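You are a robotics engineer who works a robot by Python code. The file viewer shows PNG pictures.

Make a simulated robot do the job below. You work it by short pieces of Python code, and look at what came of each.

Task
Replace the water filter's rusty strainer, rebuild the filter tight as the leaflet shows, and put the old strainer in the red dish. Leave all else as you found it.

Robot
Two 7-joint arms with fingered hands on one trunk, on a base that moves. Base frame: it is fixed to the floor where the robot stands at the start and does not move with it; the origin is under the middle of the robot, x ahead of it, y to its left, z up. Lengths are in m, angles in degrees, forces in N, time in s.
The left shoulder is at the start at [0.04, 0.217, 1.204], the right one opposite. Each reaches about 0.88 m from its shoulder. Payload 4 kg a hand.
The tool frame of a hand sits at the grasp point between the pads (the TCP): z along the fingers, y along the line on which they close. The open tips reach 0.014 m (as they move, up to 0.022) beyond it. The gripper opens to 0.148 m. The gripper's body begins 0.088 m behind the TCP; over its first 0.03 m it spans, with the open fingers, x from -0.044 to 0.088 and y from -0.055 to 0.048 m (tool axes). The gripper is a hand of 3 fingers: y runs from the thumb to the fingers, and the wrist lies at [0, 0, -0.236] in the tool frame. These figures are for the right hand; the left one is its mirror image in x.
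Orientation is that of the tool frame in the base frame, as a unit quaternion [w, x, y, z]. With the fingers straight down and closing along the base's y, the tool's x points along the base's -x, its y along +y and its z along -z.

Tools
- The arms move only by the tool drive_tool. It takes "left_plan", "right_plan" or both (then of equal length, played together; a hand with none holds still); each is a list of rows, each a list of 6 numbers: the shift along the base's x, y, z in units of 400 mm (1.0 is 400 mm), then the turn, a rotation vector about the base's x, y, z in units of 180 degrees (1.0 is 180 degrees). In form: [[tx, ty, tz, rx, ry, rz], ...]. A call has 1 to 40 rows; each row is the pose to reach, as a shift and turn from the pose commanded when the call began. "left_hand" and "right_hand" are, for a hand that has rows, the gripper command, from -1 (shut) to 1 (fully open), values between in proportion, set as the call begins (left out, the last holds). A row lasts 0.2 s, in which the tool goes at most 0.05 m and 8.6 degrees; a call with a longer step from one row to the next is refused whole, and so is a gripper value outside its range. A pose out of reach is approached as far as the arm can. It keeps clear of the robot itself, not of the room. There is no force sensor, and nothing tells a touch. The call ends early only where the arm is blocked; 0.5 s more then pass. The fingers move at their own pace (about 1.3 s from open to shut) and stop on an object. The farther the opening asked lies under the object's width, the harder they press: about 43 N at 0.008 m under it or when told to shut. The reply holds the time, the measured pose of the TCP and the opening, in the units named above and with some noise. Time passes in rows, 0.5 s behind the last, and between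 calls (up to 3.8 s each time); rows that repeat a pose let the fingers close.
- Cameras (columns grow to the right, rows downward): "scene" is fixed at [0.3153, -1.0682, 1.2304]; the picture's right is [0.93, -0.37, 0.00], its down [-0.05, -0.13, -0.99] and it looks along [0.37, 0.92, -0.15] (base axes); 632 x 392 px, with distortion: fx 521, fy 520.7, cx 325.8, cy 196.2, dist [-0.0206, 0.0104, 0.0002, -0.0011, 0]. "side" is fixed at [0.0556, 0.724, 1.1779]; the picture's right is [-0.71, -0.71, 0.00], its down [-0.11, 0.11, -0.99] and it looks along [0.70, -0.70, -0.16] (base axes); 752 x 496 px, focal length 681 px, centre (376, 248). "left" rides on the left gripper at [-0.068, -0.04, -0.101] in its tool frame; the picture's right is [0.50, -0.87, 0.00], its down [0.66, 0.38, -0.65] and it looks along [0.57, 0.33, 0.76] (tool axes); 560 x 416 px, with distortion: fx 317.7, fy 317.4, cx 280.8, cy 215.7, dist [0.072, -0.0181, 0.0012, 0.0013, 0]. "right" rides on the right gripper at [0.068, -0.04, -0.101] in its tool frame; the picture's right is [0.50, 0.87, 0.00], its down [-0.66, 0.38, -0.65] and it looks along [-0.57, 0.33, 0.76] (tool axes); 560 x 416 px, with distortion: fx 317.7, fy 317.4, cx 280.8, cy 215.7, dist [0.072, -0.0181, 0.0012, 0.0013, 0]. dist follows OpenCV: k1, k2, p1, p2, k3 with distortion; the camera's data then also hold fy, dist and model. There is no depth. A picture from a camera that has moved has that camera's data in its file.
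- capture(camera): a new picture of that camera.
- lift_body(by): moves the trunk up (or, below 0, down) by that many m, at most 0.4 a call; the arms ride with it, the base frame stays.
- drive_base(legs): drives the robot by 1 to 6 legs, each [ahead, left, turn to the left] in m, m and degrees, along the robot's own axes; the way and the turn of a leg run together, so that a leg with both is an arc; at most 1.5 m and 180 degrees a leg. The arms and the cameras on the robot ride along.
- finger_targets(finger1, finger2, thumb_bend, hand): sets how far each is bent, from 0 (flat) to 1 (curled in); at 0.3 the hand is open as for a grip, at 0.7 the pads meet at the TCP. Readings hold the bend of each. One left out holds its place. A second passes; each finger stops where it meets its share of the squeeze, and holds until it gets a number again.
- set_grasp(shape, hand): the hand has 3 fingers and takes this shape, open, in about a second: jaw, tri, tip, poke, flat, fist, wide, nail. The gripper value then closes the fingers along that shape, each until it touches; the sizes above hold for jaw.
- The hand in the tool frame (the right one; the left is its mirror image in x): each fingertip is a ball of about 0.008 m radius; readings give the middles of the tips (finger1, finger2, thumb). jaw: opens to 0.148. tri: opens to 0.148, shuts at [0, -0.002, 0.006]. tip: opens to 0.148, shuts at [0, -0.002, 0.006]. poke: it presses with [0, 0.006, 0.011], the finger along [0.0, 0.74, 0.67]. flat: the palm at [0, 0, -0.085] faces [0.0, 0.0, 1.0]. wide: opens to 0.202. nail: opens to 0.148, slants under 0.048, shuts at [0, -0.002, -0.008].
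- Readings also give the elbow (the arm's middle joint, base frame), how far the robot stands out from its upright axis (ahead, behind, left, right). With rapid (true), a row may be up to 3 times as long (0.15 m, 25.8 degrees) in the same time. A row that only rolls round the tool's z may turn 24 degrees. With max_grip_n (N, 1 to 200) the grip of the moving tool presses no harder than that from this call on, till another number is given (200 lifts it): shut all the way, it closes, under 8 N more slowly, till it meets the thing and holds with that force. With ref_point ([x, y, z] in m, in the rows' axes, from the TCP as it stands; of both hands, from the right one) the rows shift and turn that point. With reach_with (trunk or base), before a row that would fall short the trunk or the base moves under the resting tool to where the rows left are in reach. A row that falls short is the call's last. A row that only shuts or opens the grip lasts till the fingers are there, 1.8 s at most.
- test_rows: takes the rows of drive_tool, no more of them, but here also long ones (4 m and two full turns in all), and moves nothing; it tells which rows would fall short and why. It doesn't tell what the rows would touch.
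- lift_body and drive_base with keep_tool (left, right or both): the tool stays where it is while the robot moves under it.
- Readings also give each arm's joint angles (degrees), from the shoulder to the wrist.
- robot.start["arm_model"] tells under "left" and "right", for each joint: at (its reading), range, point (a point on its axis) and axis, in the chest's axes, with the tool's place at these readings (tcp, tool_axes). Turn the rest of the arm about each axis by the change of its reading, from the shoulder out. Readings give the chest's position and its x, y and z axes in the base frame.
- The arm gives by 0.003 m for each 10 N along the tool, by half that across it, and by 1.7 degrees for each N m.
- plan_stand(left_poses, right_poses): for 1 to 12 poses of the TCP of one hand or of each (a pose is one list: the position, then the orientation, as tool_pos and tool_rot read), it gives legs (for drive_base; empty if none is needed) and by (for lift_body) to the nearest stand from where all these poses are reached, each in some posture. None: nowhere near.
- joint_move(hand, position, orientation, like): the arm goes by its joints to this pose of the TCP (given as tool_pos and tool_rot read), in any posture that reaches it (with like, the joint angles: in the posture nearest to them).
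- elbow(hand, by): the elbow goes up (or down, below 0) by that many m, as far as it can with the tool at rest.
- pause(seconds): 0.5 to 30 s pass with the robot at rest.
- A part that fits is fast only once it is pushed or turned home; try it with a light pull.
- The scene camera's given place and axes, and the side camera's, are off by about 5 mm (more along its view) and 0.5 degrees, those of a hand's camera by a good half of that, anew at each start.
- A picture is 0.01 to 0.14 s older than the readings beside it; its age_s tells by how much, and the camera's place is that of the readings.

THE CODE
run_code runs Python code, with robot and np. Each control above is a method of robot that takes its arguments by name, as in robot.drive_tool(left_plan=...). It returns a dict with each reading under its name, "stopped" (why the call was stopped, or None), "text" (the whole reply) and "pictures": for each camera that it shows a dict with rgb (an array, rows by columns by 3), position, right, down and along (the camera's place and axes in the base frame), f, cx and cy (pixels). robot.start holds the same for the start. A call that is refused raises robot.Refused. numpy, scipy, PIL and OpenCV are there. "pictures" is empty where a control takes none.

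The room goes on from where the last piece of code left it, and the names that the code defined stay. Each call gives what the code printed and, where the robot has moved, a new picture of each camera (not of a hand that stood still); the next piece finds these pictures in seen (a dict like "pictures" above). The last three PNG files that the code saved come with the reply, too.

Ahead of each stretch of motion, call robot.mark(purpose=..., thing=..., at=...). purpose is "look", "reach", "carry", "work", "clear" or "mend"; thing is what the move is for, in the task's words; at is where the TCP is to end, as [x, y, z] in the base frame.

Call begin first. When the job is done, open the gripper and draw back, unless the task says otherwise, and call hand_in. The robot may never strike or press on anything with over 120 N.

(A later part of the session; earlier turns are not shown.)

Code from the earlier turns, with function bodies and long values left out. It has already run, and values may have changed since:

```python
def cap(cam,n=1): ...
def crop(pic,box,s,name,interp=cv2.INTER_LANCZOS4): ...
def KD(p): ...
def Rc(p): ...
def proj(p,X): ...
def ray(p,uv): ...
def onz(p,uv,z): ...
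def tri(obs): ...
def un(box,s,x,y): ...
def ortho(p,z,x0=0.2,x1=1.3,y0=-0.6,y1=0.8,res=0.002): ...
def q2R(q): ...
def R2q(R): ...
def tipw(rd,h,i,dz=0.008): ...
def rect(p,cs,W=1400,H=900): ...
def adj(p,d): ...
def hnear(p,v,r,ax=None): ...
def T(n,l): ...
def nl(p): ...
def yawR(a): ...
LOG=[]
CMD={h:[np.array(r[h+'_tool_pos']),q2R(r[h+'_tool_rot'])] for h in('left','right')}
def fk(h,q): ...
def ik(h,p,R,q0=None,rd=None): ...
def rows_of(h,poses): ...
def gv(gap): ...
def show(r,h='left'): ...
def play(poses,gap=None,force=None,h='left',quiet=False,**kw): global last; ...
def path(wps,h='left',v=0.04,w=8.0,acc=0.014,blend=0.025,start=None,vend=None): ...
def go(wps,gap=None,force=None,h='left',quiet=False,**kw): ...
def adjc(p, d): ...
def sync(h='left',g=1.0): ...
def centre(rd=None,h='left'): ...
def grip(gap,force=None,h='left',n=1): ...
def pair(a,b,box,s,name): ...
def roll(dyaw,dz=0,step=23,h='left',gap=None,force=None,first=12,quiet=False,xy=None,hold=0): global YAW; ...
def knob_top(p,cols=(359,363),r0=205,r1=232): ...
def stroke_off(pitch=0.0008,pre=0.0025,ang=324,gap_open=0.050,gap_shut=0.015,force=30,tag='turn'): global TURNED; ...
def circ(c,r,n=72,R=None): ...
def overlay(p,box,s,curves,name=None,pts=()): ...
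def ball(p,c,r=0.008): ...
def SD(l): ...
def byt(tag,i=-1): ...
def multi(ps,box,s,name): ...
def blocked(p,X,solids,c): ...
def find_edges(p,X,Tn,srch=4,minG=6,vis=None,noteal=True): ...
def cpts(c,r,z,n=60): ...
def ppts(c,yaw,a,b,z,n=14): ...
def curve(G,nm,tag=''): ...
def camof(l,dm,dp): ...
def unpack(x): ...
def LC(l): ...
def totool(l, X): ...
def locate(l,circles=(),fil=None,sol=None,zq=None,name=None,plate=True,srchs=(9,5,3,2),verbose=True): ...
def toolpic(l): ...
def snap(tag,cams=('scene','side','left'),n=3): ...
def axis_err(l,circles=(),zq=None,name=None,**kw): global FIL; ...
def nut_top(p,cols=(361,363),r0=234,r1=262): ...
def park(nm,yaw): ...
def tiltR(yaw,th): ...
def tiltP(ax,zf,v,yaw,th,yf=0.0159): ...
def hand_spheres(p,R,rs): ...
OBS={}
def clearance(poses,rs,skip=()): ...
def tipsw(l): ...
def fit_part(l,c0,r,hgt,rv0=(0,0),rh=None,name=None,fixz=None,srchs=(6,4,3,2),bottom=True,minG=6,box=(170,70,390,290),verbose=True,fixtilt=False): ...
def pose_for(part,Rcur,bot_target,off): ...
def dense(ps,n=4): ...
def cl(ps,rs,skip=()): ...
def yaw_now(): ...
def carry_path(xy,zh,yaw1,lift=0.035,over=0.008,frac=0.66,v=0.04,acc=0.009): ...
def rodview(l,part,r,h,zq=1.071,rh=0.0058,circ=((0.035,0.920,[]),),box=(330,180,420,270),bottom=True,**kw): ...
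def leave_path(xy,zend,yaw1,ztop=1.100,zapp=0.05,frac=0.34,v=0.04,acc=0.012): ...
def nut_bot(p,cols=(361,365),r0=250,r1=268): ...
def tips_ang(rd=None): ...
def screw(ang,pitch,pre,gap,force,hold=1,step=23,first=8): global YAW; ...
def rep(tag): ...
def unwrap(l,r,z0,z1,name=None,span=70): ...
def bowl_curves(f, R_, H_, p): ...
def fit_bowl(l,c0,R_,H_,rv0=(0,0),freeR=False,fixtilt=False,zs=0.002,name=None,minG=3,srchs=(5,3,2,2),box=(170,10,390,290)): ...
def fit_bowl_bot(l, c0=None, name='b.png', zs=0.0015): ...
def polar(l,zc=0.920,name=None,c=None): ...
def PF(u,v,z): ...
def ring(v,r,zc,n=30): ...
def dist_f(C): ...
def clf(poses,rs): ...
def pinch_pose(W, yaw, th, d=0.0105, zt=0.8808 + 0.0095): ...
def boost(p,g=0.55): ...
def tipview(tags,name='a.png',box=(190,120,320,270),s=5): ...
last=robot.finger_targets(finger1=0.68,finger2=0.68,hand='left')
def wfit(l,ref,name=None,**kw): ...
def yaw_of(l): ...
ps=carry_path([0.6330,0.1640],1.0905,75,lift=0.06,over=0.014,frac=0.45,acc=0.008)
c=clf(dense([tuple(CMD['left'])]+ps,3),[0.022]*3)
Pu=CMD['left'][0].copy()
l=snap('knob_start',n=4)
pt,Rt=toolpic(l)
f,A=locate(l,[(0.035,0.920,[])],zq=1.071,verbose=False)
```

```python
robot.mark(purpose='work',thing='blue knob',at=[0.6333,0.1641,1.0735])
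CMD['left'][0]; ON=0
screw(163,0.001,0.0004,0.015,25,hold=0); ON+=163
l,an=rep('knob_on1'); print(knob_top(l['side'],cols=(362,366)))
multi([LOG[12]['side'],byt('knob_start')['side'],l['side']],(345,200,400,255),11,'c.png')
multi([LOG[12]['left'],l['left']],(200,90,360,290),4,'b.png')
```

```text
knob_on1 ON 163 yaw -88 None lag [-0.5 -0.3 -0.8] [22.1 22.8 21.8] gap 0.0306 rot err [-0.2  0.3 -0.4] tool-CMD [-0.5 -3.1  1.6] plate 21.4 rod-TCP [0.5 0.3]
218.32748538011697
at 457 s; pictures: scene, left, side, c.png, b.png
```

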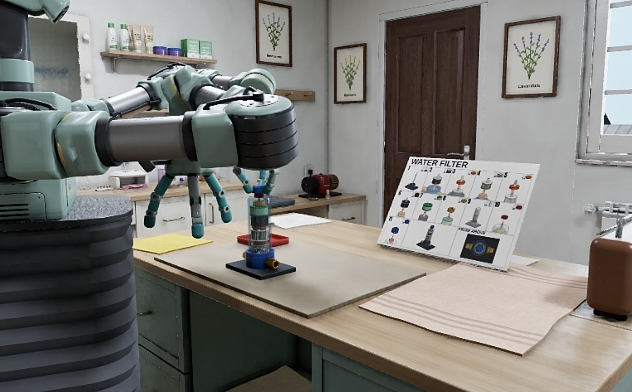

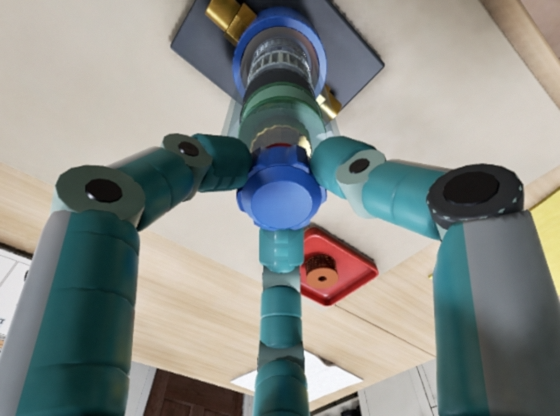

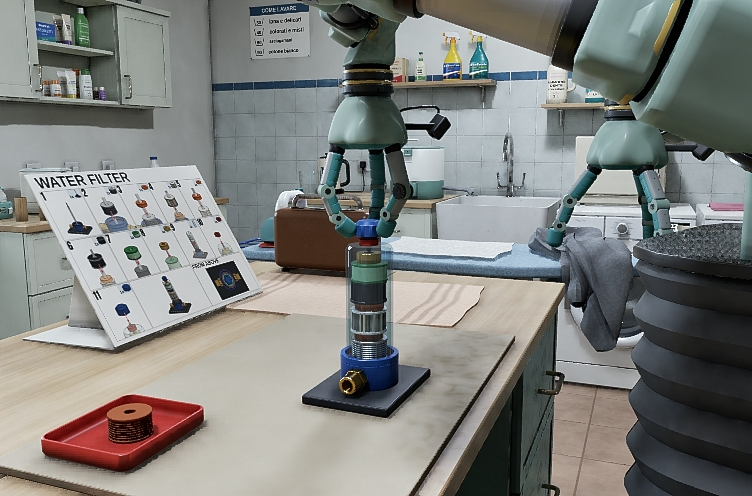

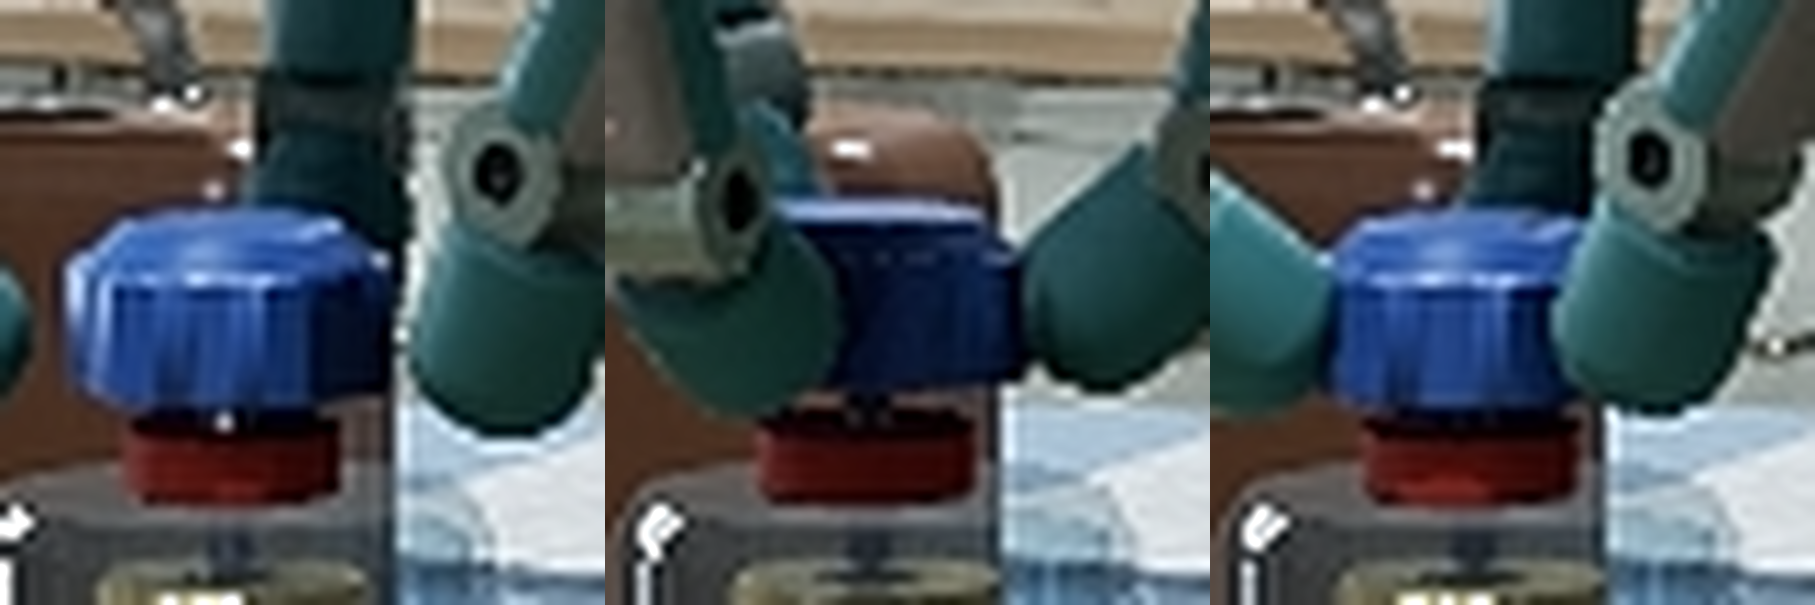

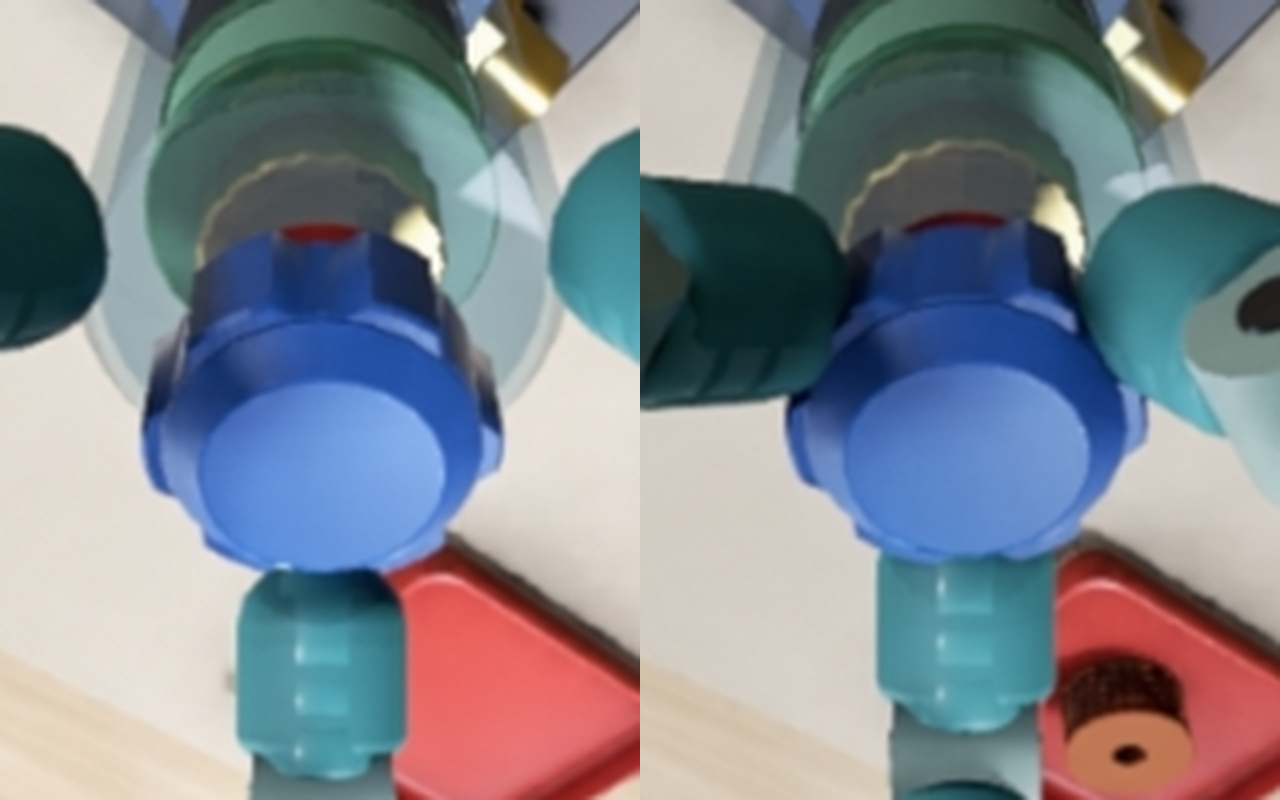

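```python
AXK=[0.6333,0.1642]
roll(324,dz=-0.0006,gap=0.050,force=30,xy=AXK,hold=1,quiet=True)
l=snap('knob_back',n=3); f,A=locate(l,[(0.035,0.920,[])],zq=1.071,verbose=False); pt,Rt=toolpic(l); e=(A-pt)[:2]
print('back: rod-TCP',np.round(e*1000,1),'tool-CMD',np.round((pt-CMD['left'][0])*1000,1),'knob',knob_top(l['side'],cols=(362,366)),last['stopped'])
crop(l['left'],(200,90,360,290),4,'a.png')
if np.linalg.norm(e)<0.0022:
    screw(324,0.001,0.0007,0.015,30,hold=1); ON+=324
    l,an=rep('knob_on'); print(knob_top(l['side'],cols=(362,366)),CMD['left'][0])
    multi([LOG[10]['side'],byt('knob_on1')['side'],l['side']],(345,200,400,255),11,'c.png')
```

```text
back: rod-TCP [-0.7 -0.7] tool-CMD [ 1.5 -2.  -0.6] knob 218.45205479452054 None
knob_on ON 487 yaw -88 None lag [0.4 2.8 0.5] [22.7 20.3 22.1] gap 0.0325 rot err [-0.2  0.2  0.1] tool-CMD [ 0.4 -0.1 -0.7] plate 21.3 rod-TCP [ 0.6 -2.1]
219.1326530612245 [0.6333 0.1642 1.0749]
at 467 s; pictures: scene, left, side, a.png, c.png
```

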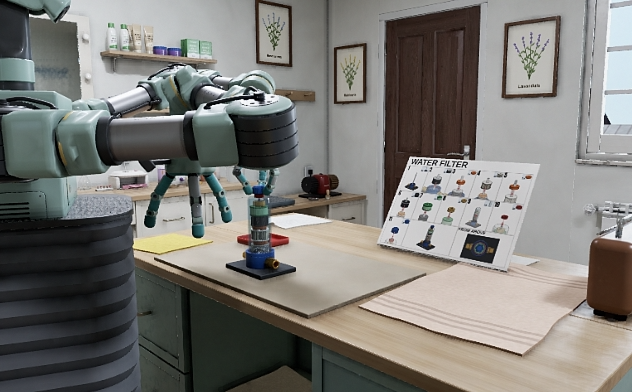

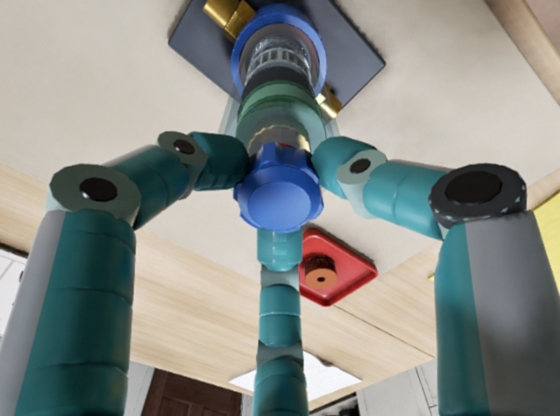

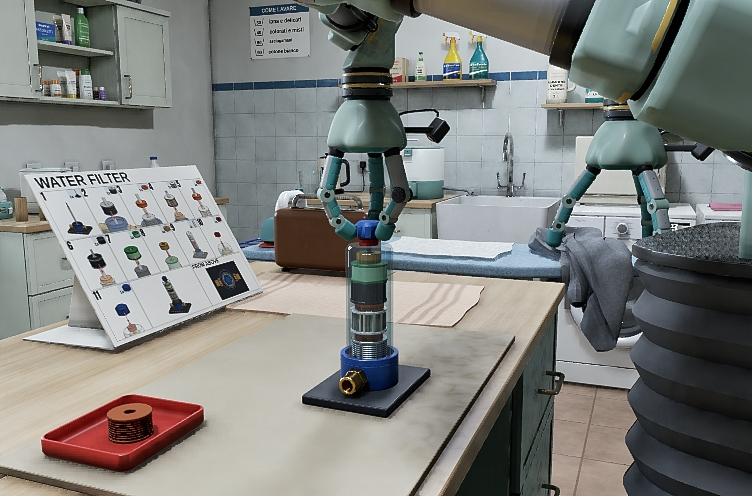

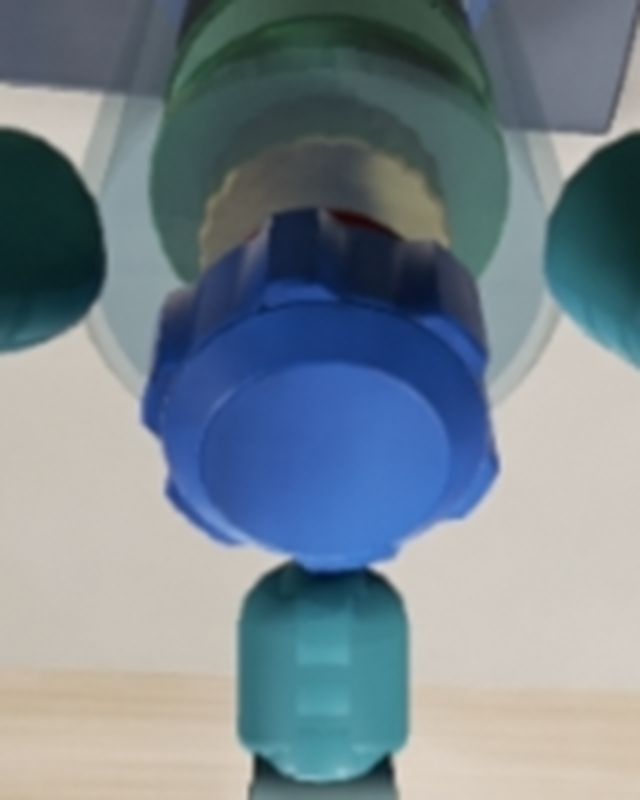

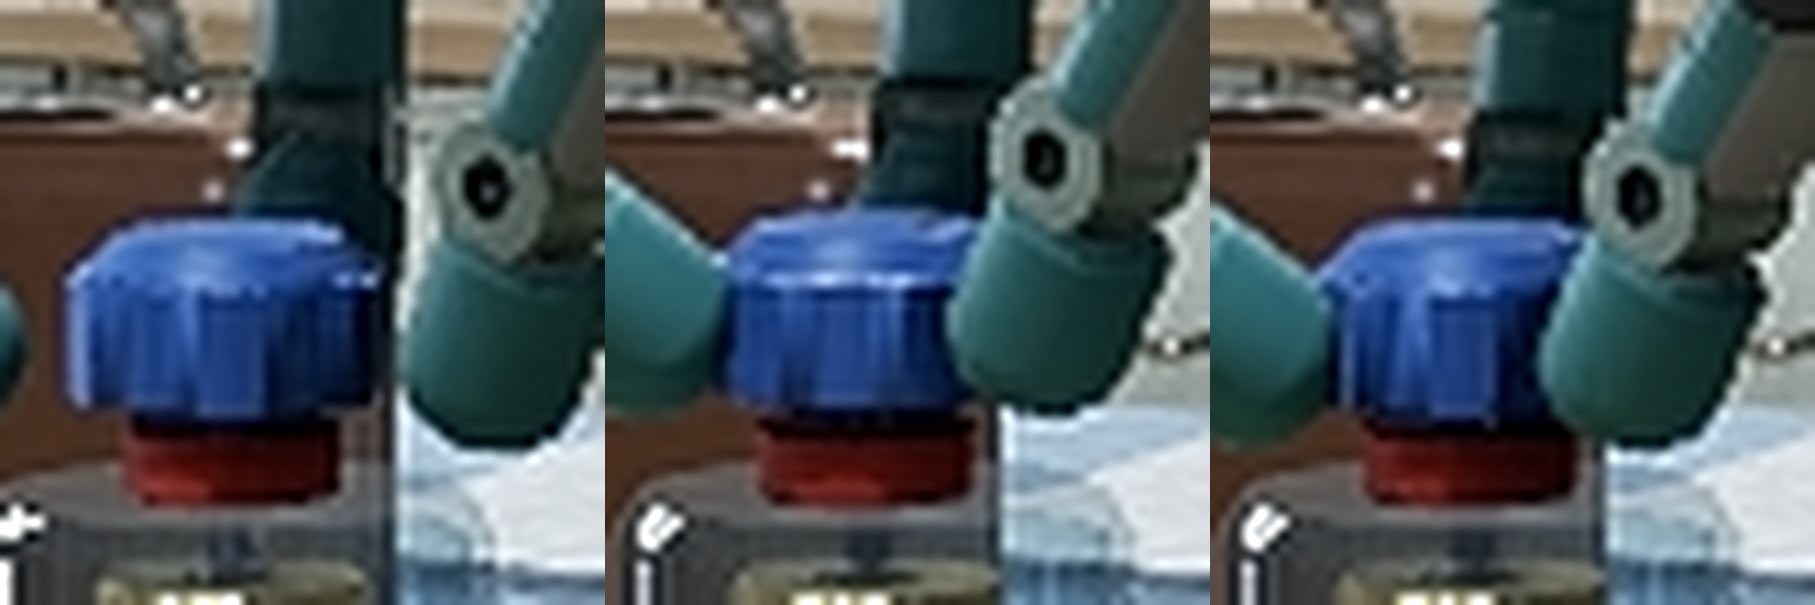

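```python
for i in range(2):
    roll(324,dz=0.0006,gap=0.050,force=30,xy=AXK,hold=1,quiet=True)
    l=snap('knob_back',n=3); f,A=locate(l,[(0.035,0.920,[])],zq=1.071,verbose=False); pt,Rt=toolpic(l); e=(A-pt)[:2]
    print('back: rod-TCP',np.round(e*1000,1),'tool-CMD',np.round((pt-CMD['left'][0])*1000,1),'knob',knob_top(l['side'],cols=(362,366)),last['stopped'])
    if np.linalg.norm(e)>0.0024: break
    screw(324,0.001,0.0006,0.015,30,hold=1); ON+=324
    l,an=rep('knob_on'); kt=knob_top(l['side'],cols=(362,366)); print(kt,CMD['left'][0])
    if np.abs(an).mean()>4 or kt>220.9: break
multi([LOG[0]['side'],LOG[6]['side'],l['side']],(345,200,400,255),11,'c.png')
```

```text
back: rod-TCP [-0.2 -0. ] tool-CMD [-0.  -2.7  2.5] knob 219.22699386503066 None
knob_on ON 811 yaw -88 None lag [-0.4  0.3  0.5] [21.6 21.2 22.1] gap 0.0336 rot err [-0.   0.2 -0.2] tool-CMD [ 0.1 -1.4  0.4] plate 21.3 rod-TCP [ 0.1 -0. ]
219.98701298701297 [0.6333 0.1642 1.074 ]
back: rod-TCP [-0.3 -0.8] tool-CMD [ 1.7 -2.6 -0.4] knob 220.14970059880238 None
knob_on ON 1135 yaw -88 None lag [-2.3  1.3  0.3] [21.2 22.1 22.6] gap 0.0314 rot err [ 0.2  0.2 -0.1] tool-CMD [ 1.1 -2.  -1.1] plate 21.3 rod-TCP [ 0.3 -0.5]
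220.70621468926555 [0.6333 0.1642 1.0731]
at 486 s; pictures: scene, side, c.png
```

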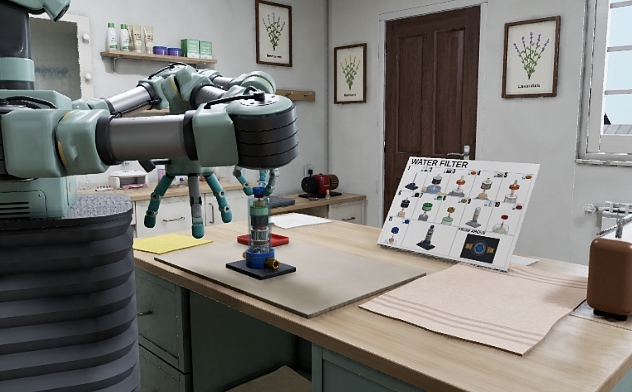

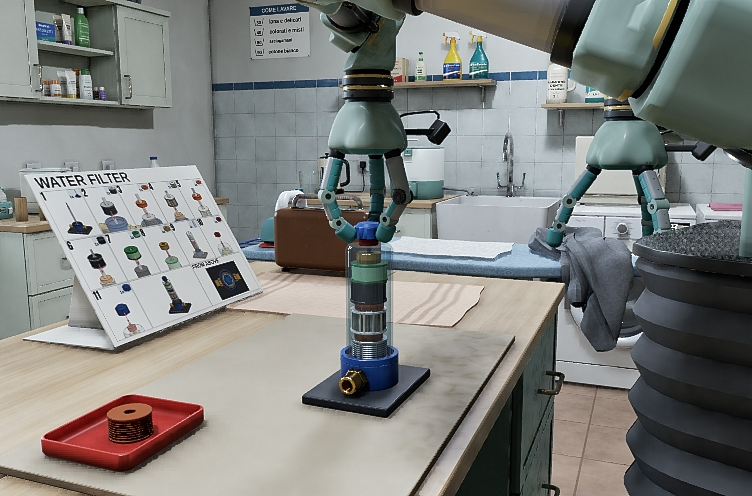

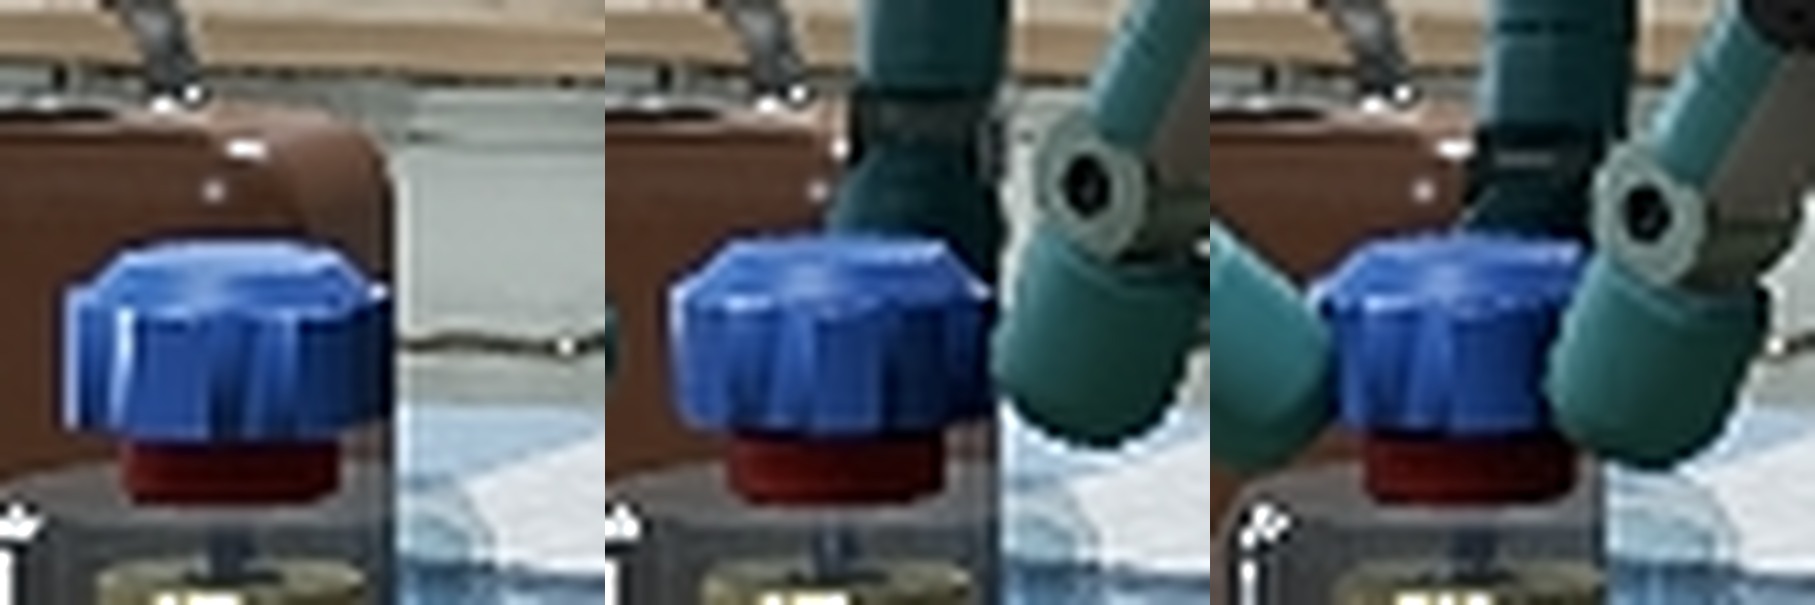

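```python
for i in [2,3,4,5]+list(range(144,156)):
    q=LOG[i]; an,rr=tips_ang(q['rd']); cy=None
    if 'cmd' in q:
        y=q['cmd'][1].apply([0,1,0]); cy=round((np.degrees(np.arctan2(y[1],y[0]))-90+100)%360-100,1)
    f,A=locate(q,[(0.035,0.920,[])],zq=1.05,verbose=False)
    print(i,q['tag'],'yaw',yaw_of(q),'cmd',cy,'lag',an,'r',rr,'plate',round(np.degrees(f[2]),1),'tipz',np.round(np.array(q['rd']['left_fingertips'])[:,2]*1000,1))
multi([LOG[i]['left'] for i in (2,3,4,5)],(200,110,360,290),3,'a.png')
```

```text
2 grip_knob yaw -90.1 cmd None lag [-3.2  1.7  0.6] r [23.8 21.9 20.6] plate 23.5 tipz [4.1 5.2 4.1]
3 turn1 yaw -73.9 cmd None lag [-3.2 -0.8  1.1] r [23.8 20.7 20.5] plate 23.1 tipz [4.1 4.5 5.2]
4 turn2 yaw 90.0 cmd None lag [-0.3  6.   1.1] r [24.2 20.3 20.5] plate 23.5 tipz [4.9 5.2 5.2]
5 turn3 yaw 238.3 cmd None lag [-0.4  6.   0.5] r [22.5 20.3 21.3] plate 23.5 tipz [5.2 5.2 4.8]
144 nut_back yaw 236.3 cmd 236.0 lag [ 0.7 -0.8  0. ] r [29.2 28.7 28.9] plate 21.8 tipz [6.4 4.8 6.1]
145 nut_t yaw 126.0 cmd 126.0 lag [-1.9  0.8  2.6] r [20.3 19.9 20.1] plate 21.2 tipz [4.9 3.7 5.1]
146 nut_t yaw 98.0 cmd 98.0 lag [-0.9  0.8  2.6] r [19.7 19.9 20.1] plate 21.0 tipz [4.7 3.7 5.1]
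147 nut_t yaw 70.0 cmd 70.0 lag [-0.9 -0.8 -0.6] r [20.  19.7 20.5] plate 21.5 tipz [4.5 4.3 5.5]
148 nut_t yaw 42.2 cmd 42.0 lag [-4.4 -7.7 -0.6] r [19.1 19.8 20.2] plate 21.5 tipz [4.2 3.9 5.1]
149 nut_t yaw 28.2 cmd 28.0 lag [-5.4 -8.3 -0.3] r [19.  18.1 18.8] plate 21.8 tipz [3.3 3.7 3.7]
150 nut_t yaw 13.4 cmd 13.0 lag [-7.2 -5.6 -0.3] r [19.2 18.7 18.8] plate 22.2 tipz [3.6 3.3 3.7]
151 nut_t yaw -1.1 cmd -2.0 lag [-12.4 -10.5  -0.3] r [18.8 18.2 18.8] plate 22.1 tipz [4.6 3.2 3.7]
152 nut_t yaw -8.9 cmd -10.0 lag [-4.6  7.7 -0.3] r [19.2 17.3 18.8] plate 22.1 tipz [4.4 3.3 3.7]
153 nut_u yaw -9.9 cmd -10.0 lag [-3.3  6.1  1.3] r [23.1 21.9 22.1] plate 22.1 tipz [5.2 4.2 4.7]
154 nut_u yaw -9.9 cmd -10.0 lag [ 3.2 -1.5  0. ] r [19.5 20.1 19.5] plate 22.2 tipz [5.2 3.9 4.2]
155 nut_u yaw -21.9 cmd -22.0 lag [ -0.4 -11.    0. ] r [15.2 17.8 13.7] plate 21.9 tipz [2.7 2.9 2.3]
at 486 s; pictures: a.png
```

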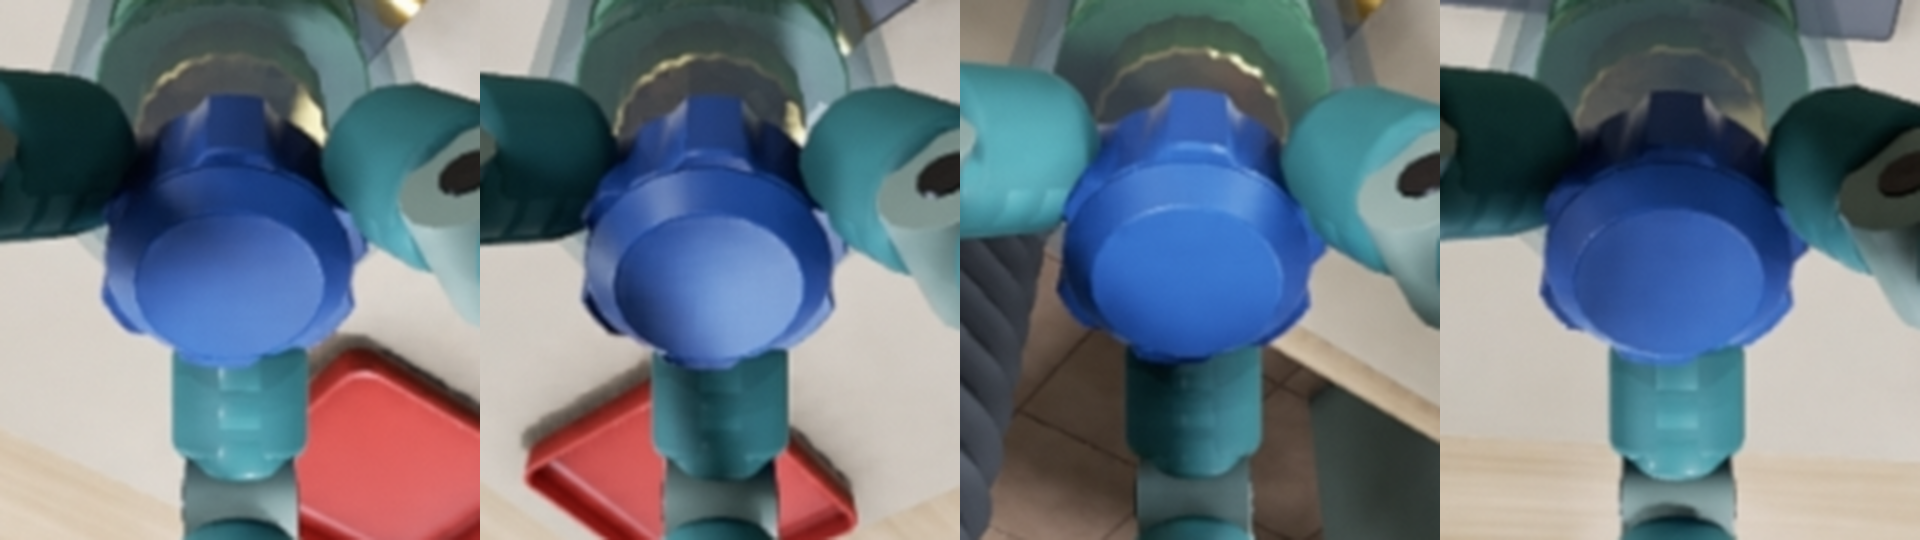

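```python
roll(324,dz=0.0006,gap=0.050,force=35,xy=AXK,hold=1,quiet=True)
l=snap('knob_back',n=3); f,A=locate(l,[(0.035,0.920,[])],zq=1.071,verbose=False); pt,Rt=toolpic(l); e=(A-pt)[:2]
print('back: rod-TCP',np.round(e*1000,1),'tool-CMD',np.round((pt-CMD['left'][0])*1000,1),'knob',knob_top(l['side'],cols=(362,366)),last['stopped'])
if np.linalg.norm(e)<0.0024:
    screw(260,0.001,0.0006,0.015,35,hold=1); ON+=260
    l,an=rep('knob_t'); kt=knob_top(l['side'],cols=(362,366)); print(kt,CMD['left'][0])
    multi([LOG[0]['side'],l['side']],(345,200,400,255),14,'c.png')
    multi([byt('knob_back')['left'],l['left']],(200,110,360,290),4,'a.png')
```

```text
back: rod-TCP [-1.  -1.1] tool-CMD [ 0.9 -0.3 -0.3] knob 220.93023255813952 None
knob_t ON 1395 yaw -24 None lag [-3.   4.2 -2.1] [21.8 21.9 21.5] gap 0.0311 rot err [ 0.1  0.1 -0. ] tool-CMD [ 1.2 -2.8  1.1] plate 21.8 rod-TCP [0.4 0. ]
216.7 [0.6333 0.1642 1.0724]
at 495 s; pictures: scene, left, side, c.png, a.png
```

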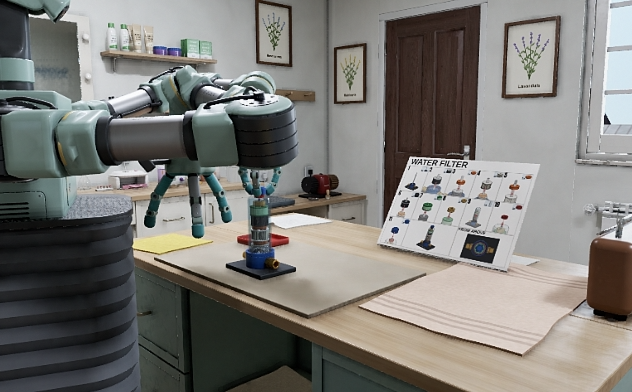

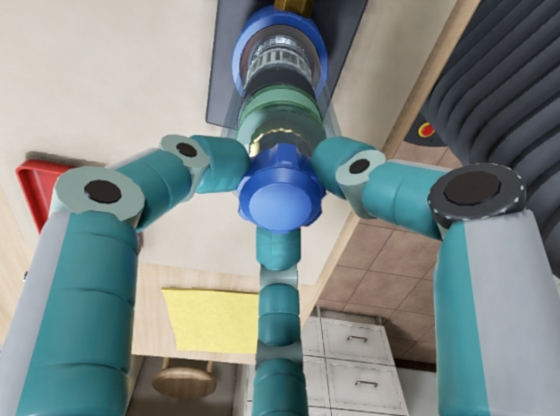

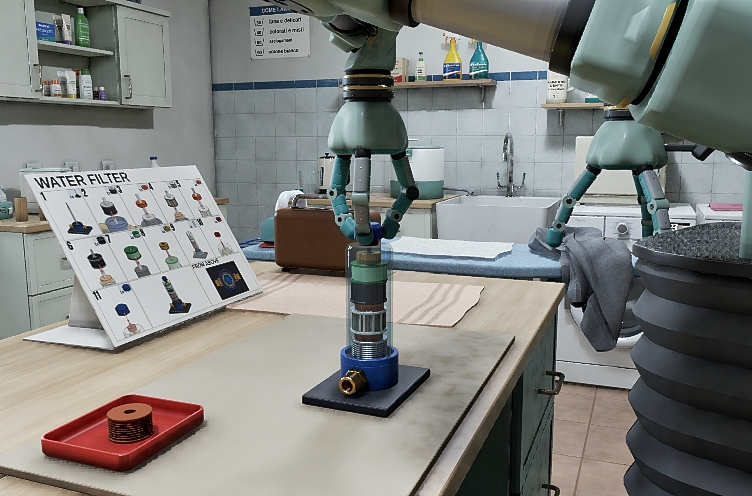

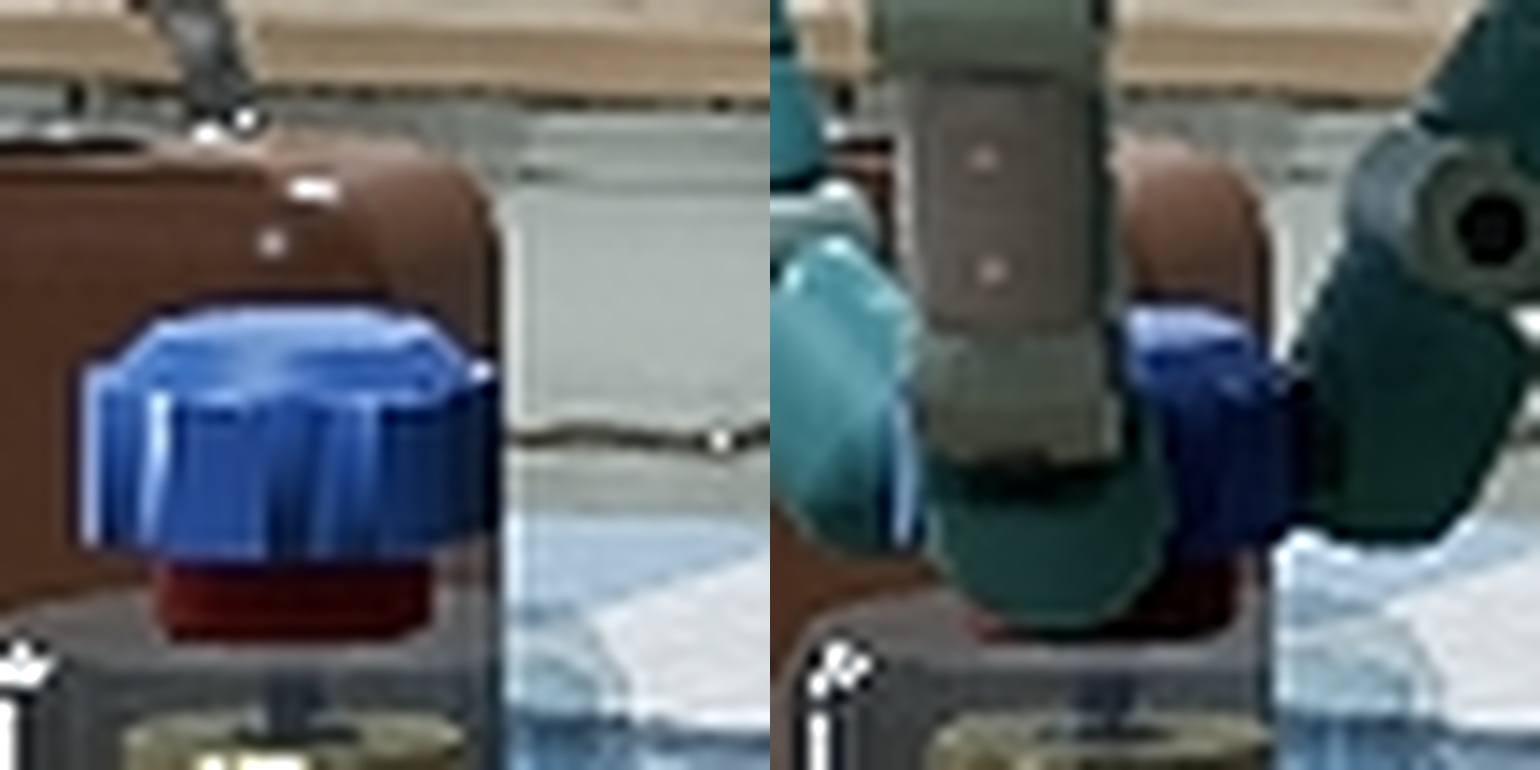

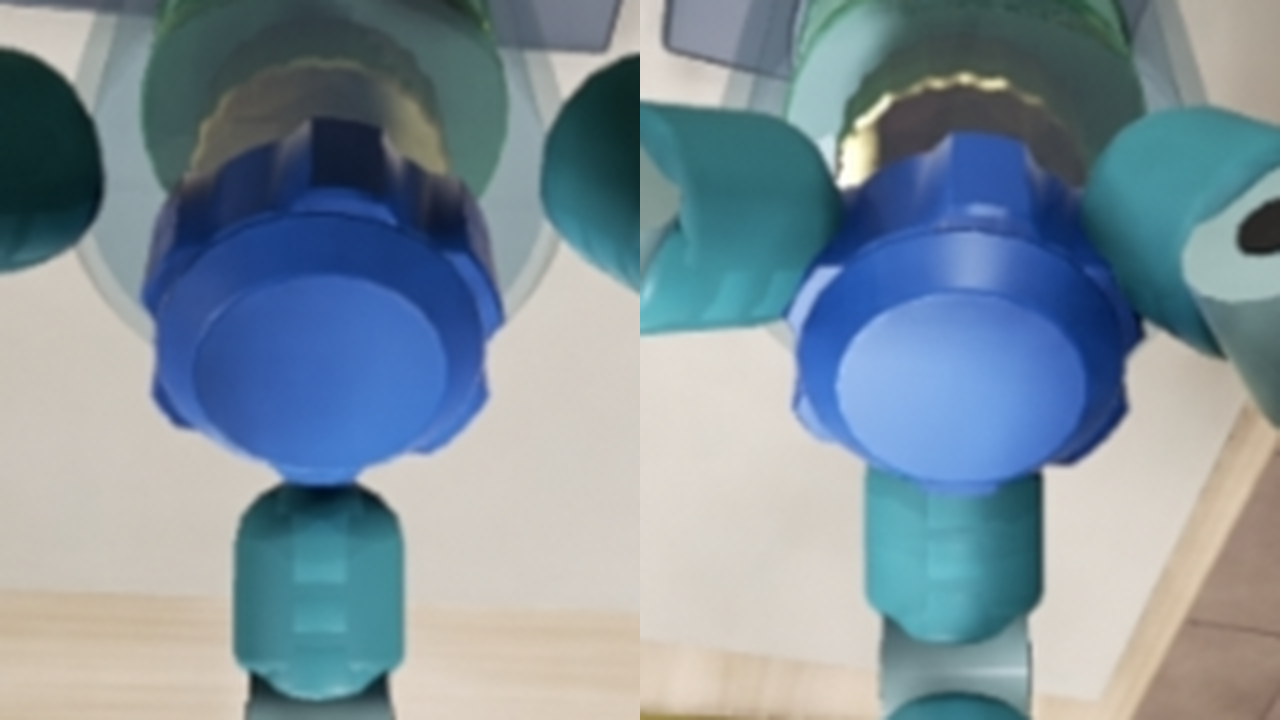

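```python
pics=[l['left']]
for i in range(2):
    screw(31,0.001,0.0,0.015,35,hold=0,first=10); ON+=31
    l,an=rep('knob_t'); pics.append(l['left'])
    re=np.degrees((q2R(last['left_tool_rot'])*CMD['left'][1].inv()).as_rotvec())[2]
    if re>0.45 or an.mean()<-3.5: break
multi(pics,(200,110,360,290),4,'a.png')
multi([LOG[0]['side'],l['side']],(345,200,400,255),14,'c.png'); print(knob_top(l['side'],cols=(362,366)))
```

```text
knob_t ON 1426 yaw -55 None lag [-2.3 -0.9 -2.1] [21.3 22.  21.5] gap 0.0311 rot err [0.1 0.1 0.1] tool-CMD [ 1.1 -2.3  0.1] plate 21.0 rod-TCP [ 0.3 -0.8]
knob_t ON 1457 yaw -86 None lag [-2.3 -0.9 -2.1] [21.3 22.  21.5] gap 0.0313 rot err [ 0.1  0.1 -0.1] tool-CMD [ 1.1 -1.1 -0.2] plate 21.2 rod-TCP [ 0.1 -1. ]
221.27777777777777
at 497 s; pictures: scene, left, side, a.png, c.png
```

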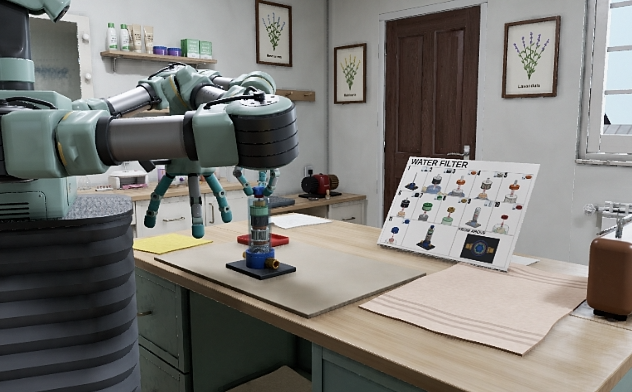

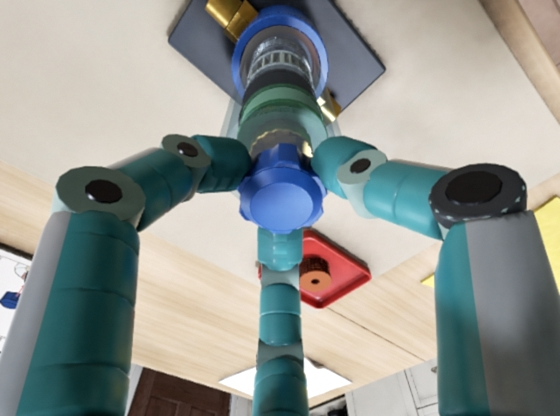

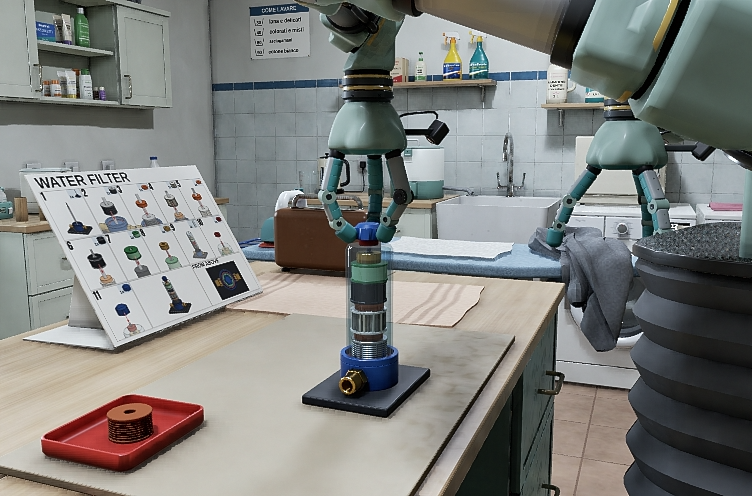

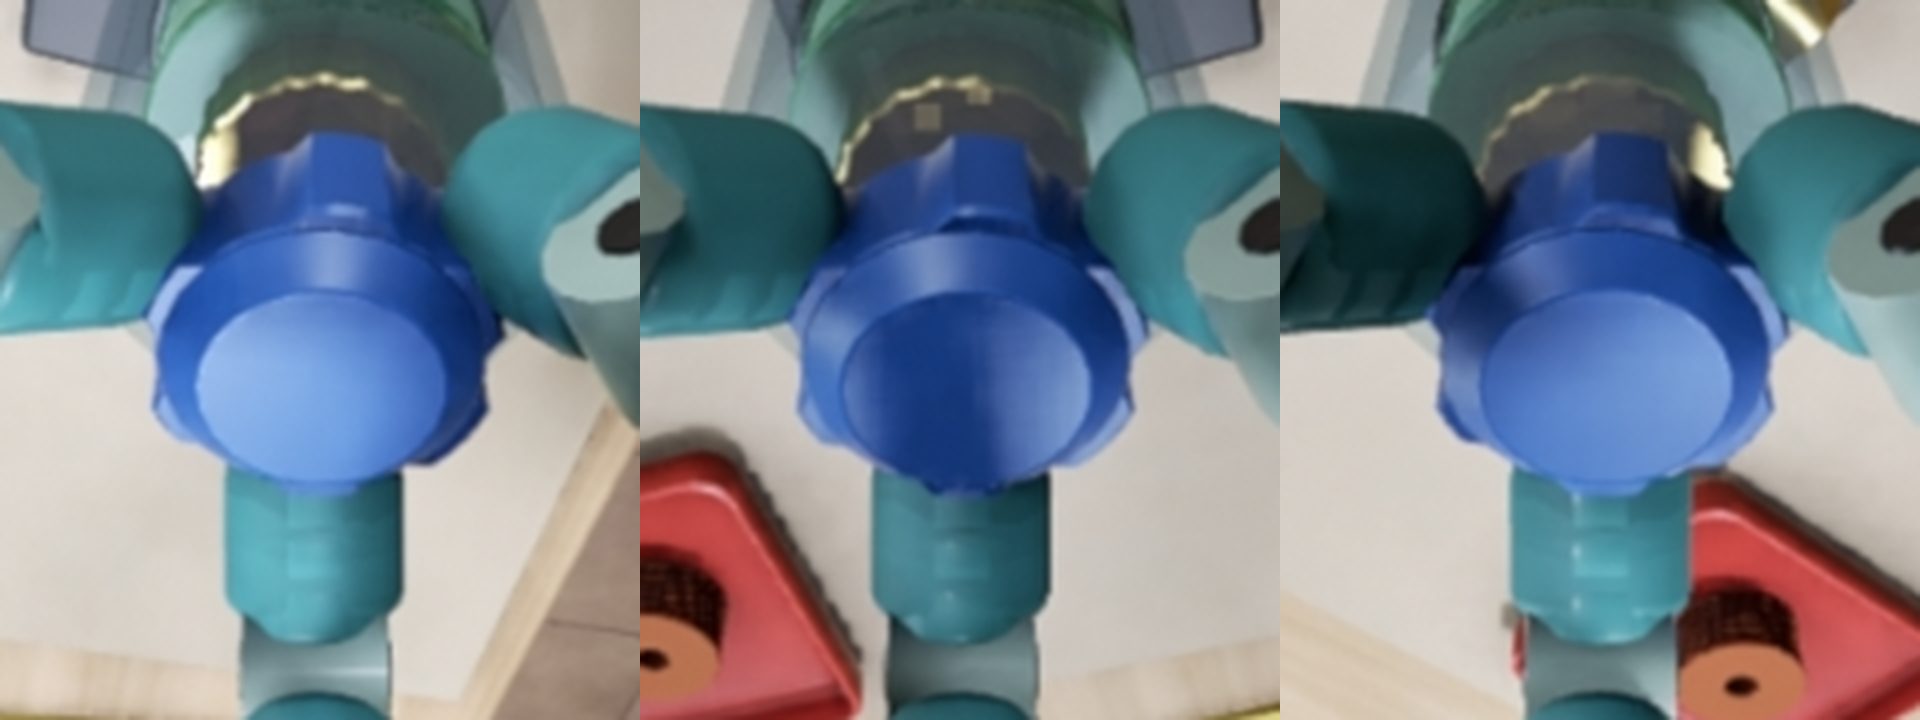

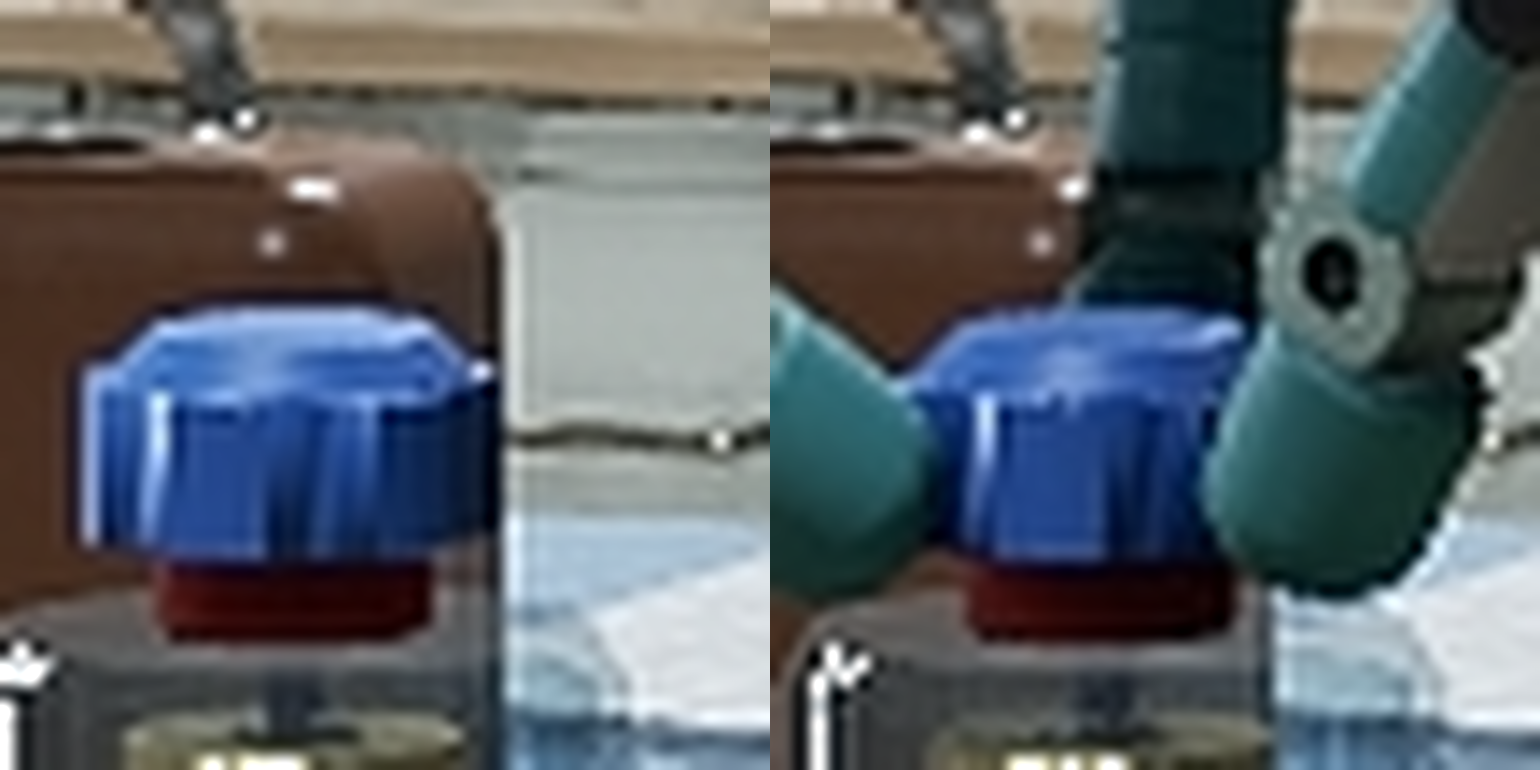

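```python
roll(150,dz=0.0004,gap=0.050,force=40,xy=AXK,hold=1,quiet=True)
l=snap('knob_back',n=3); f,A=locate(l,[(0.035,0.920,[])],zq=1.071,verbose=False); pt,Rt=toolpic(l); e=(A-pt)[:2]
print('back: rod-TCP',np.round(e*1000,1),'tool-CMD',np.round((pt-CMD['left'][0])*1000,1),last['stopped'])
pics=[l['left']]
if np.linalg.norm(e)<0.0024:
    for i in range(3):
        screw(24,0.001,0.0006 if i==0 else 0,0.015,40,hold=1 if i==0 else 0,first=10); ON+=24
        l,an=rep('knob_t'); pics.append(l['left'])
        re=np.degrees((q2R(last['left_tool_rot'])*CMD['left'][1].inv()).as_rotvec())[2]
        if re>0.3 or an.mean()<-3.0: break
multi(pics,(200,110,360,290),3,'a.png')
multi([LOG[0]['side'],l['side']],(345,200,400,255),14,'c.png')
```

```text
back: rod-TCP [0.5 0.3] tool-CMD [ 0.1 -1.   0.8] None
knob_t ON 1481 yaw 40 None lag [-3.5  2.3  0. ] [20.6 22.1 21. ] gap 0.0322 rot err [ 0.3  0.2 -0. ] tool-CMD [ 2.  -0.9  0.2] plate 21.4 rod-TCP [-0.4 -0.2]
knob_t ON 1505 yaw 16 None lag [-5.2 -1.5  0. ] [20.3 23.1 21. ] gap 0.0326 rot err [0.2 0.3 0.2] tool-CMD [ 1.6 -1.3  0.6] plate 21.7 rod-TCP [-0.9  0.1]
knob_t ON 1529 yaw -8 None lag [-8.8 -5.  -0.8] [19.  23.  21.9] gap 0.0326 rot err [ 0.3 -0.   0.3] tool-CMD [ 2.3 -2.9  0. ] plate 22.0 rod-TCP [-1.7 -0.2]
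at 505 s; pictures: scene, left, side, a.png, c.png
```

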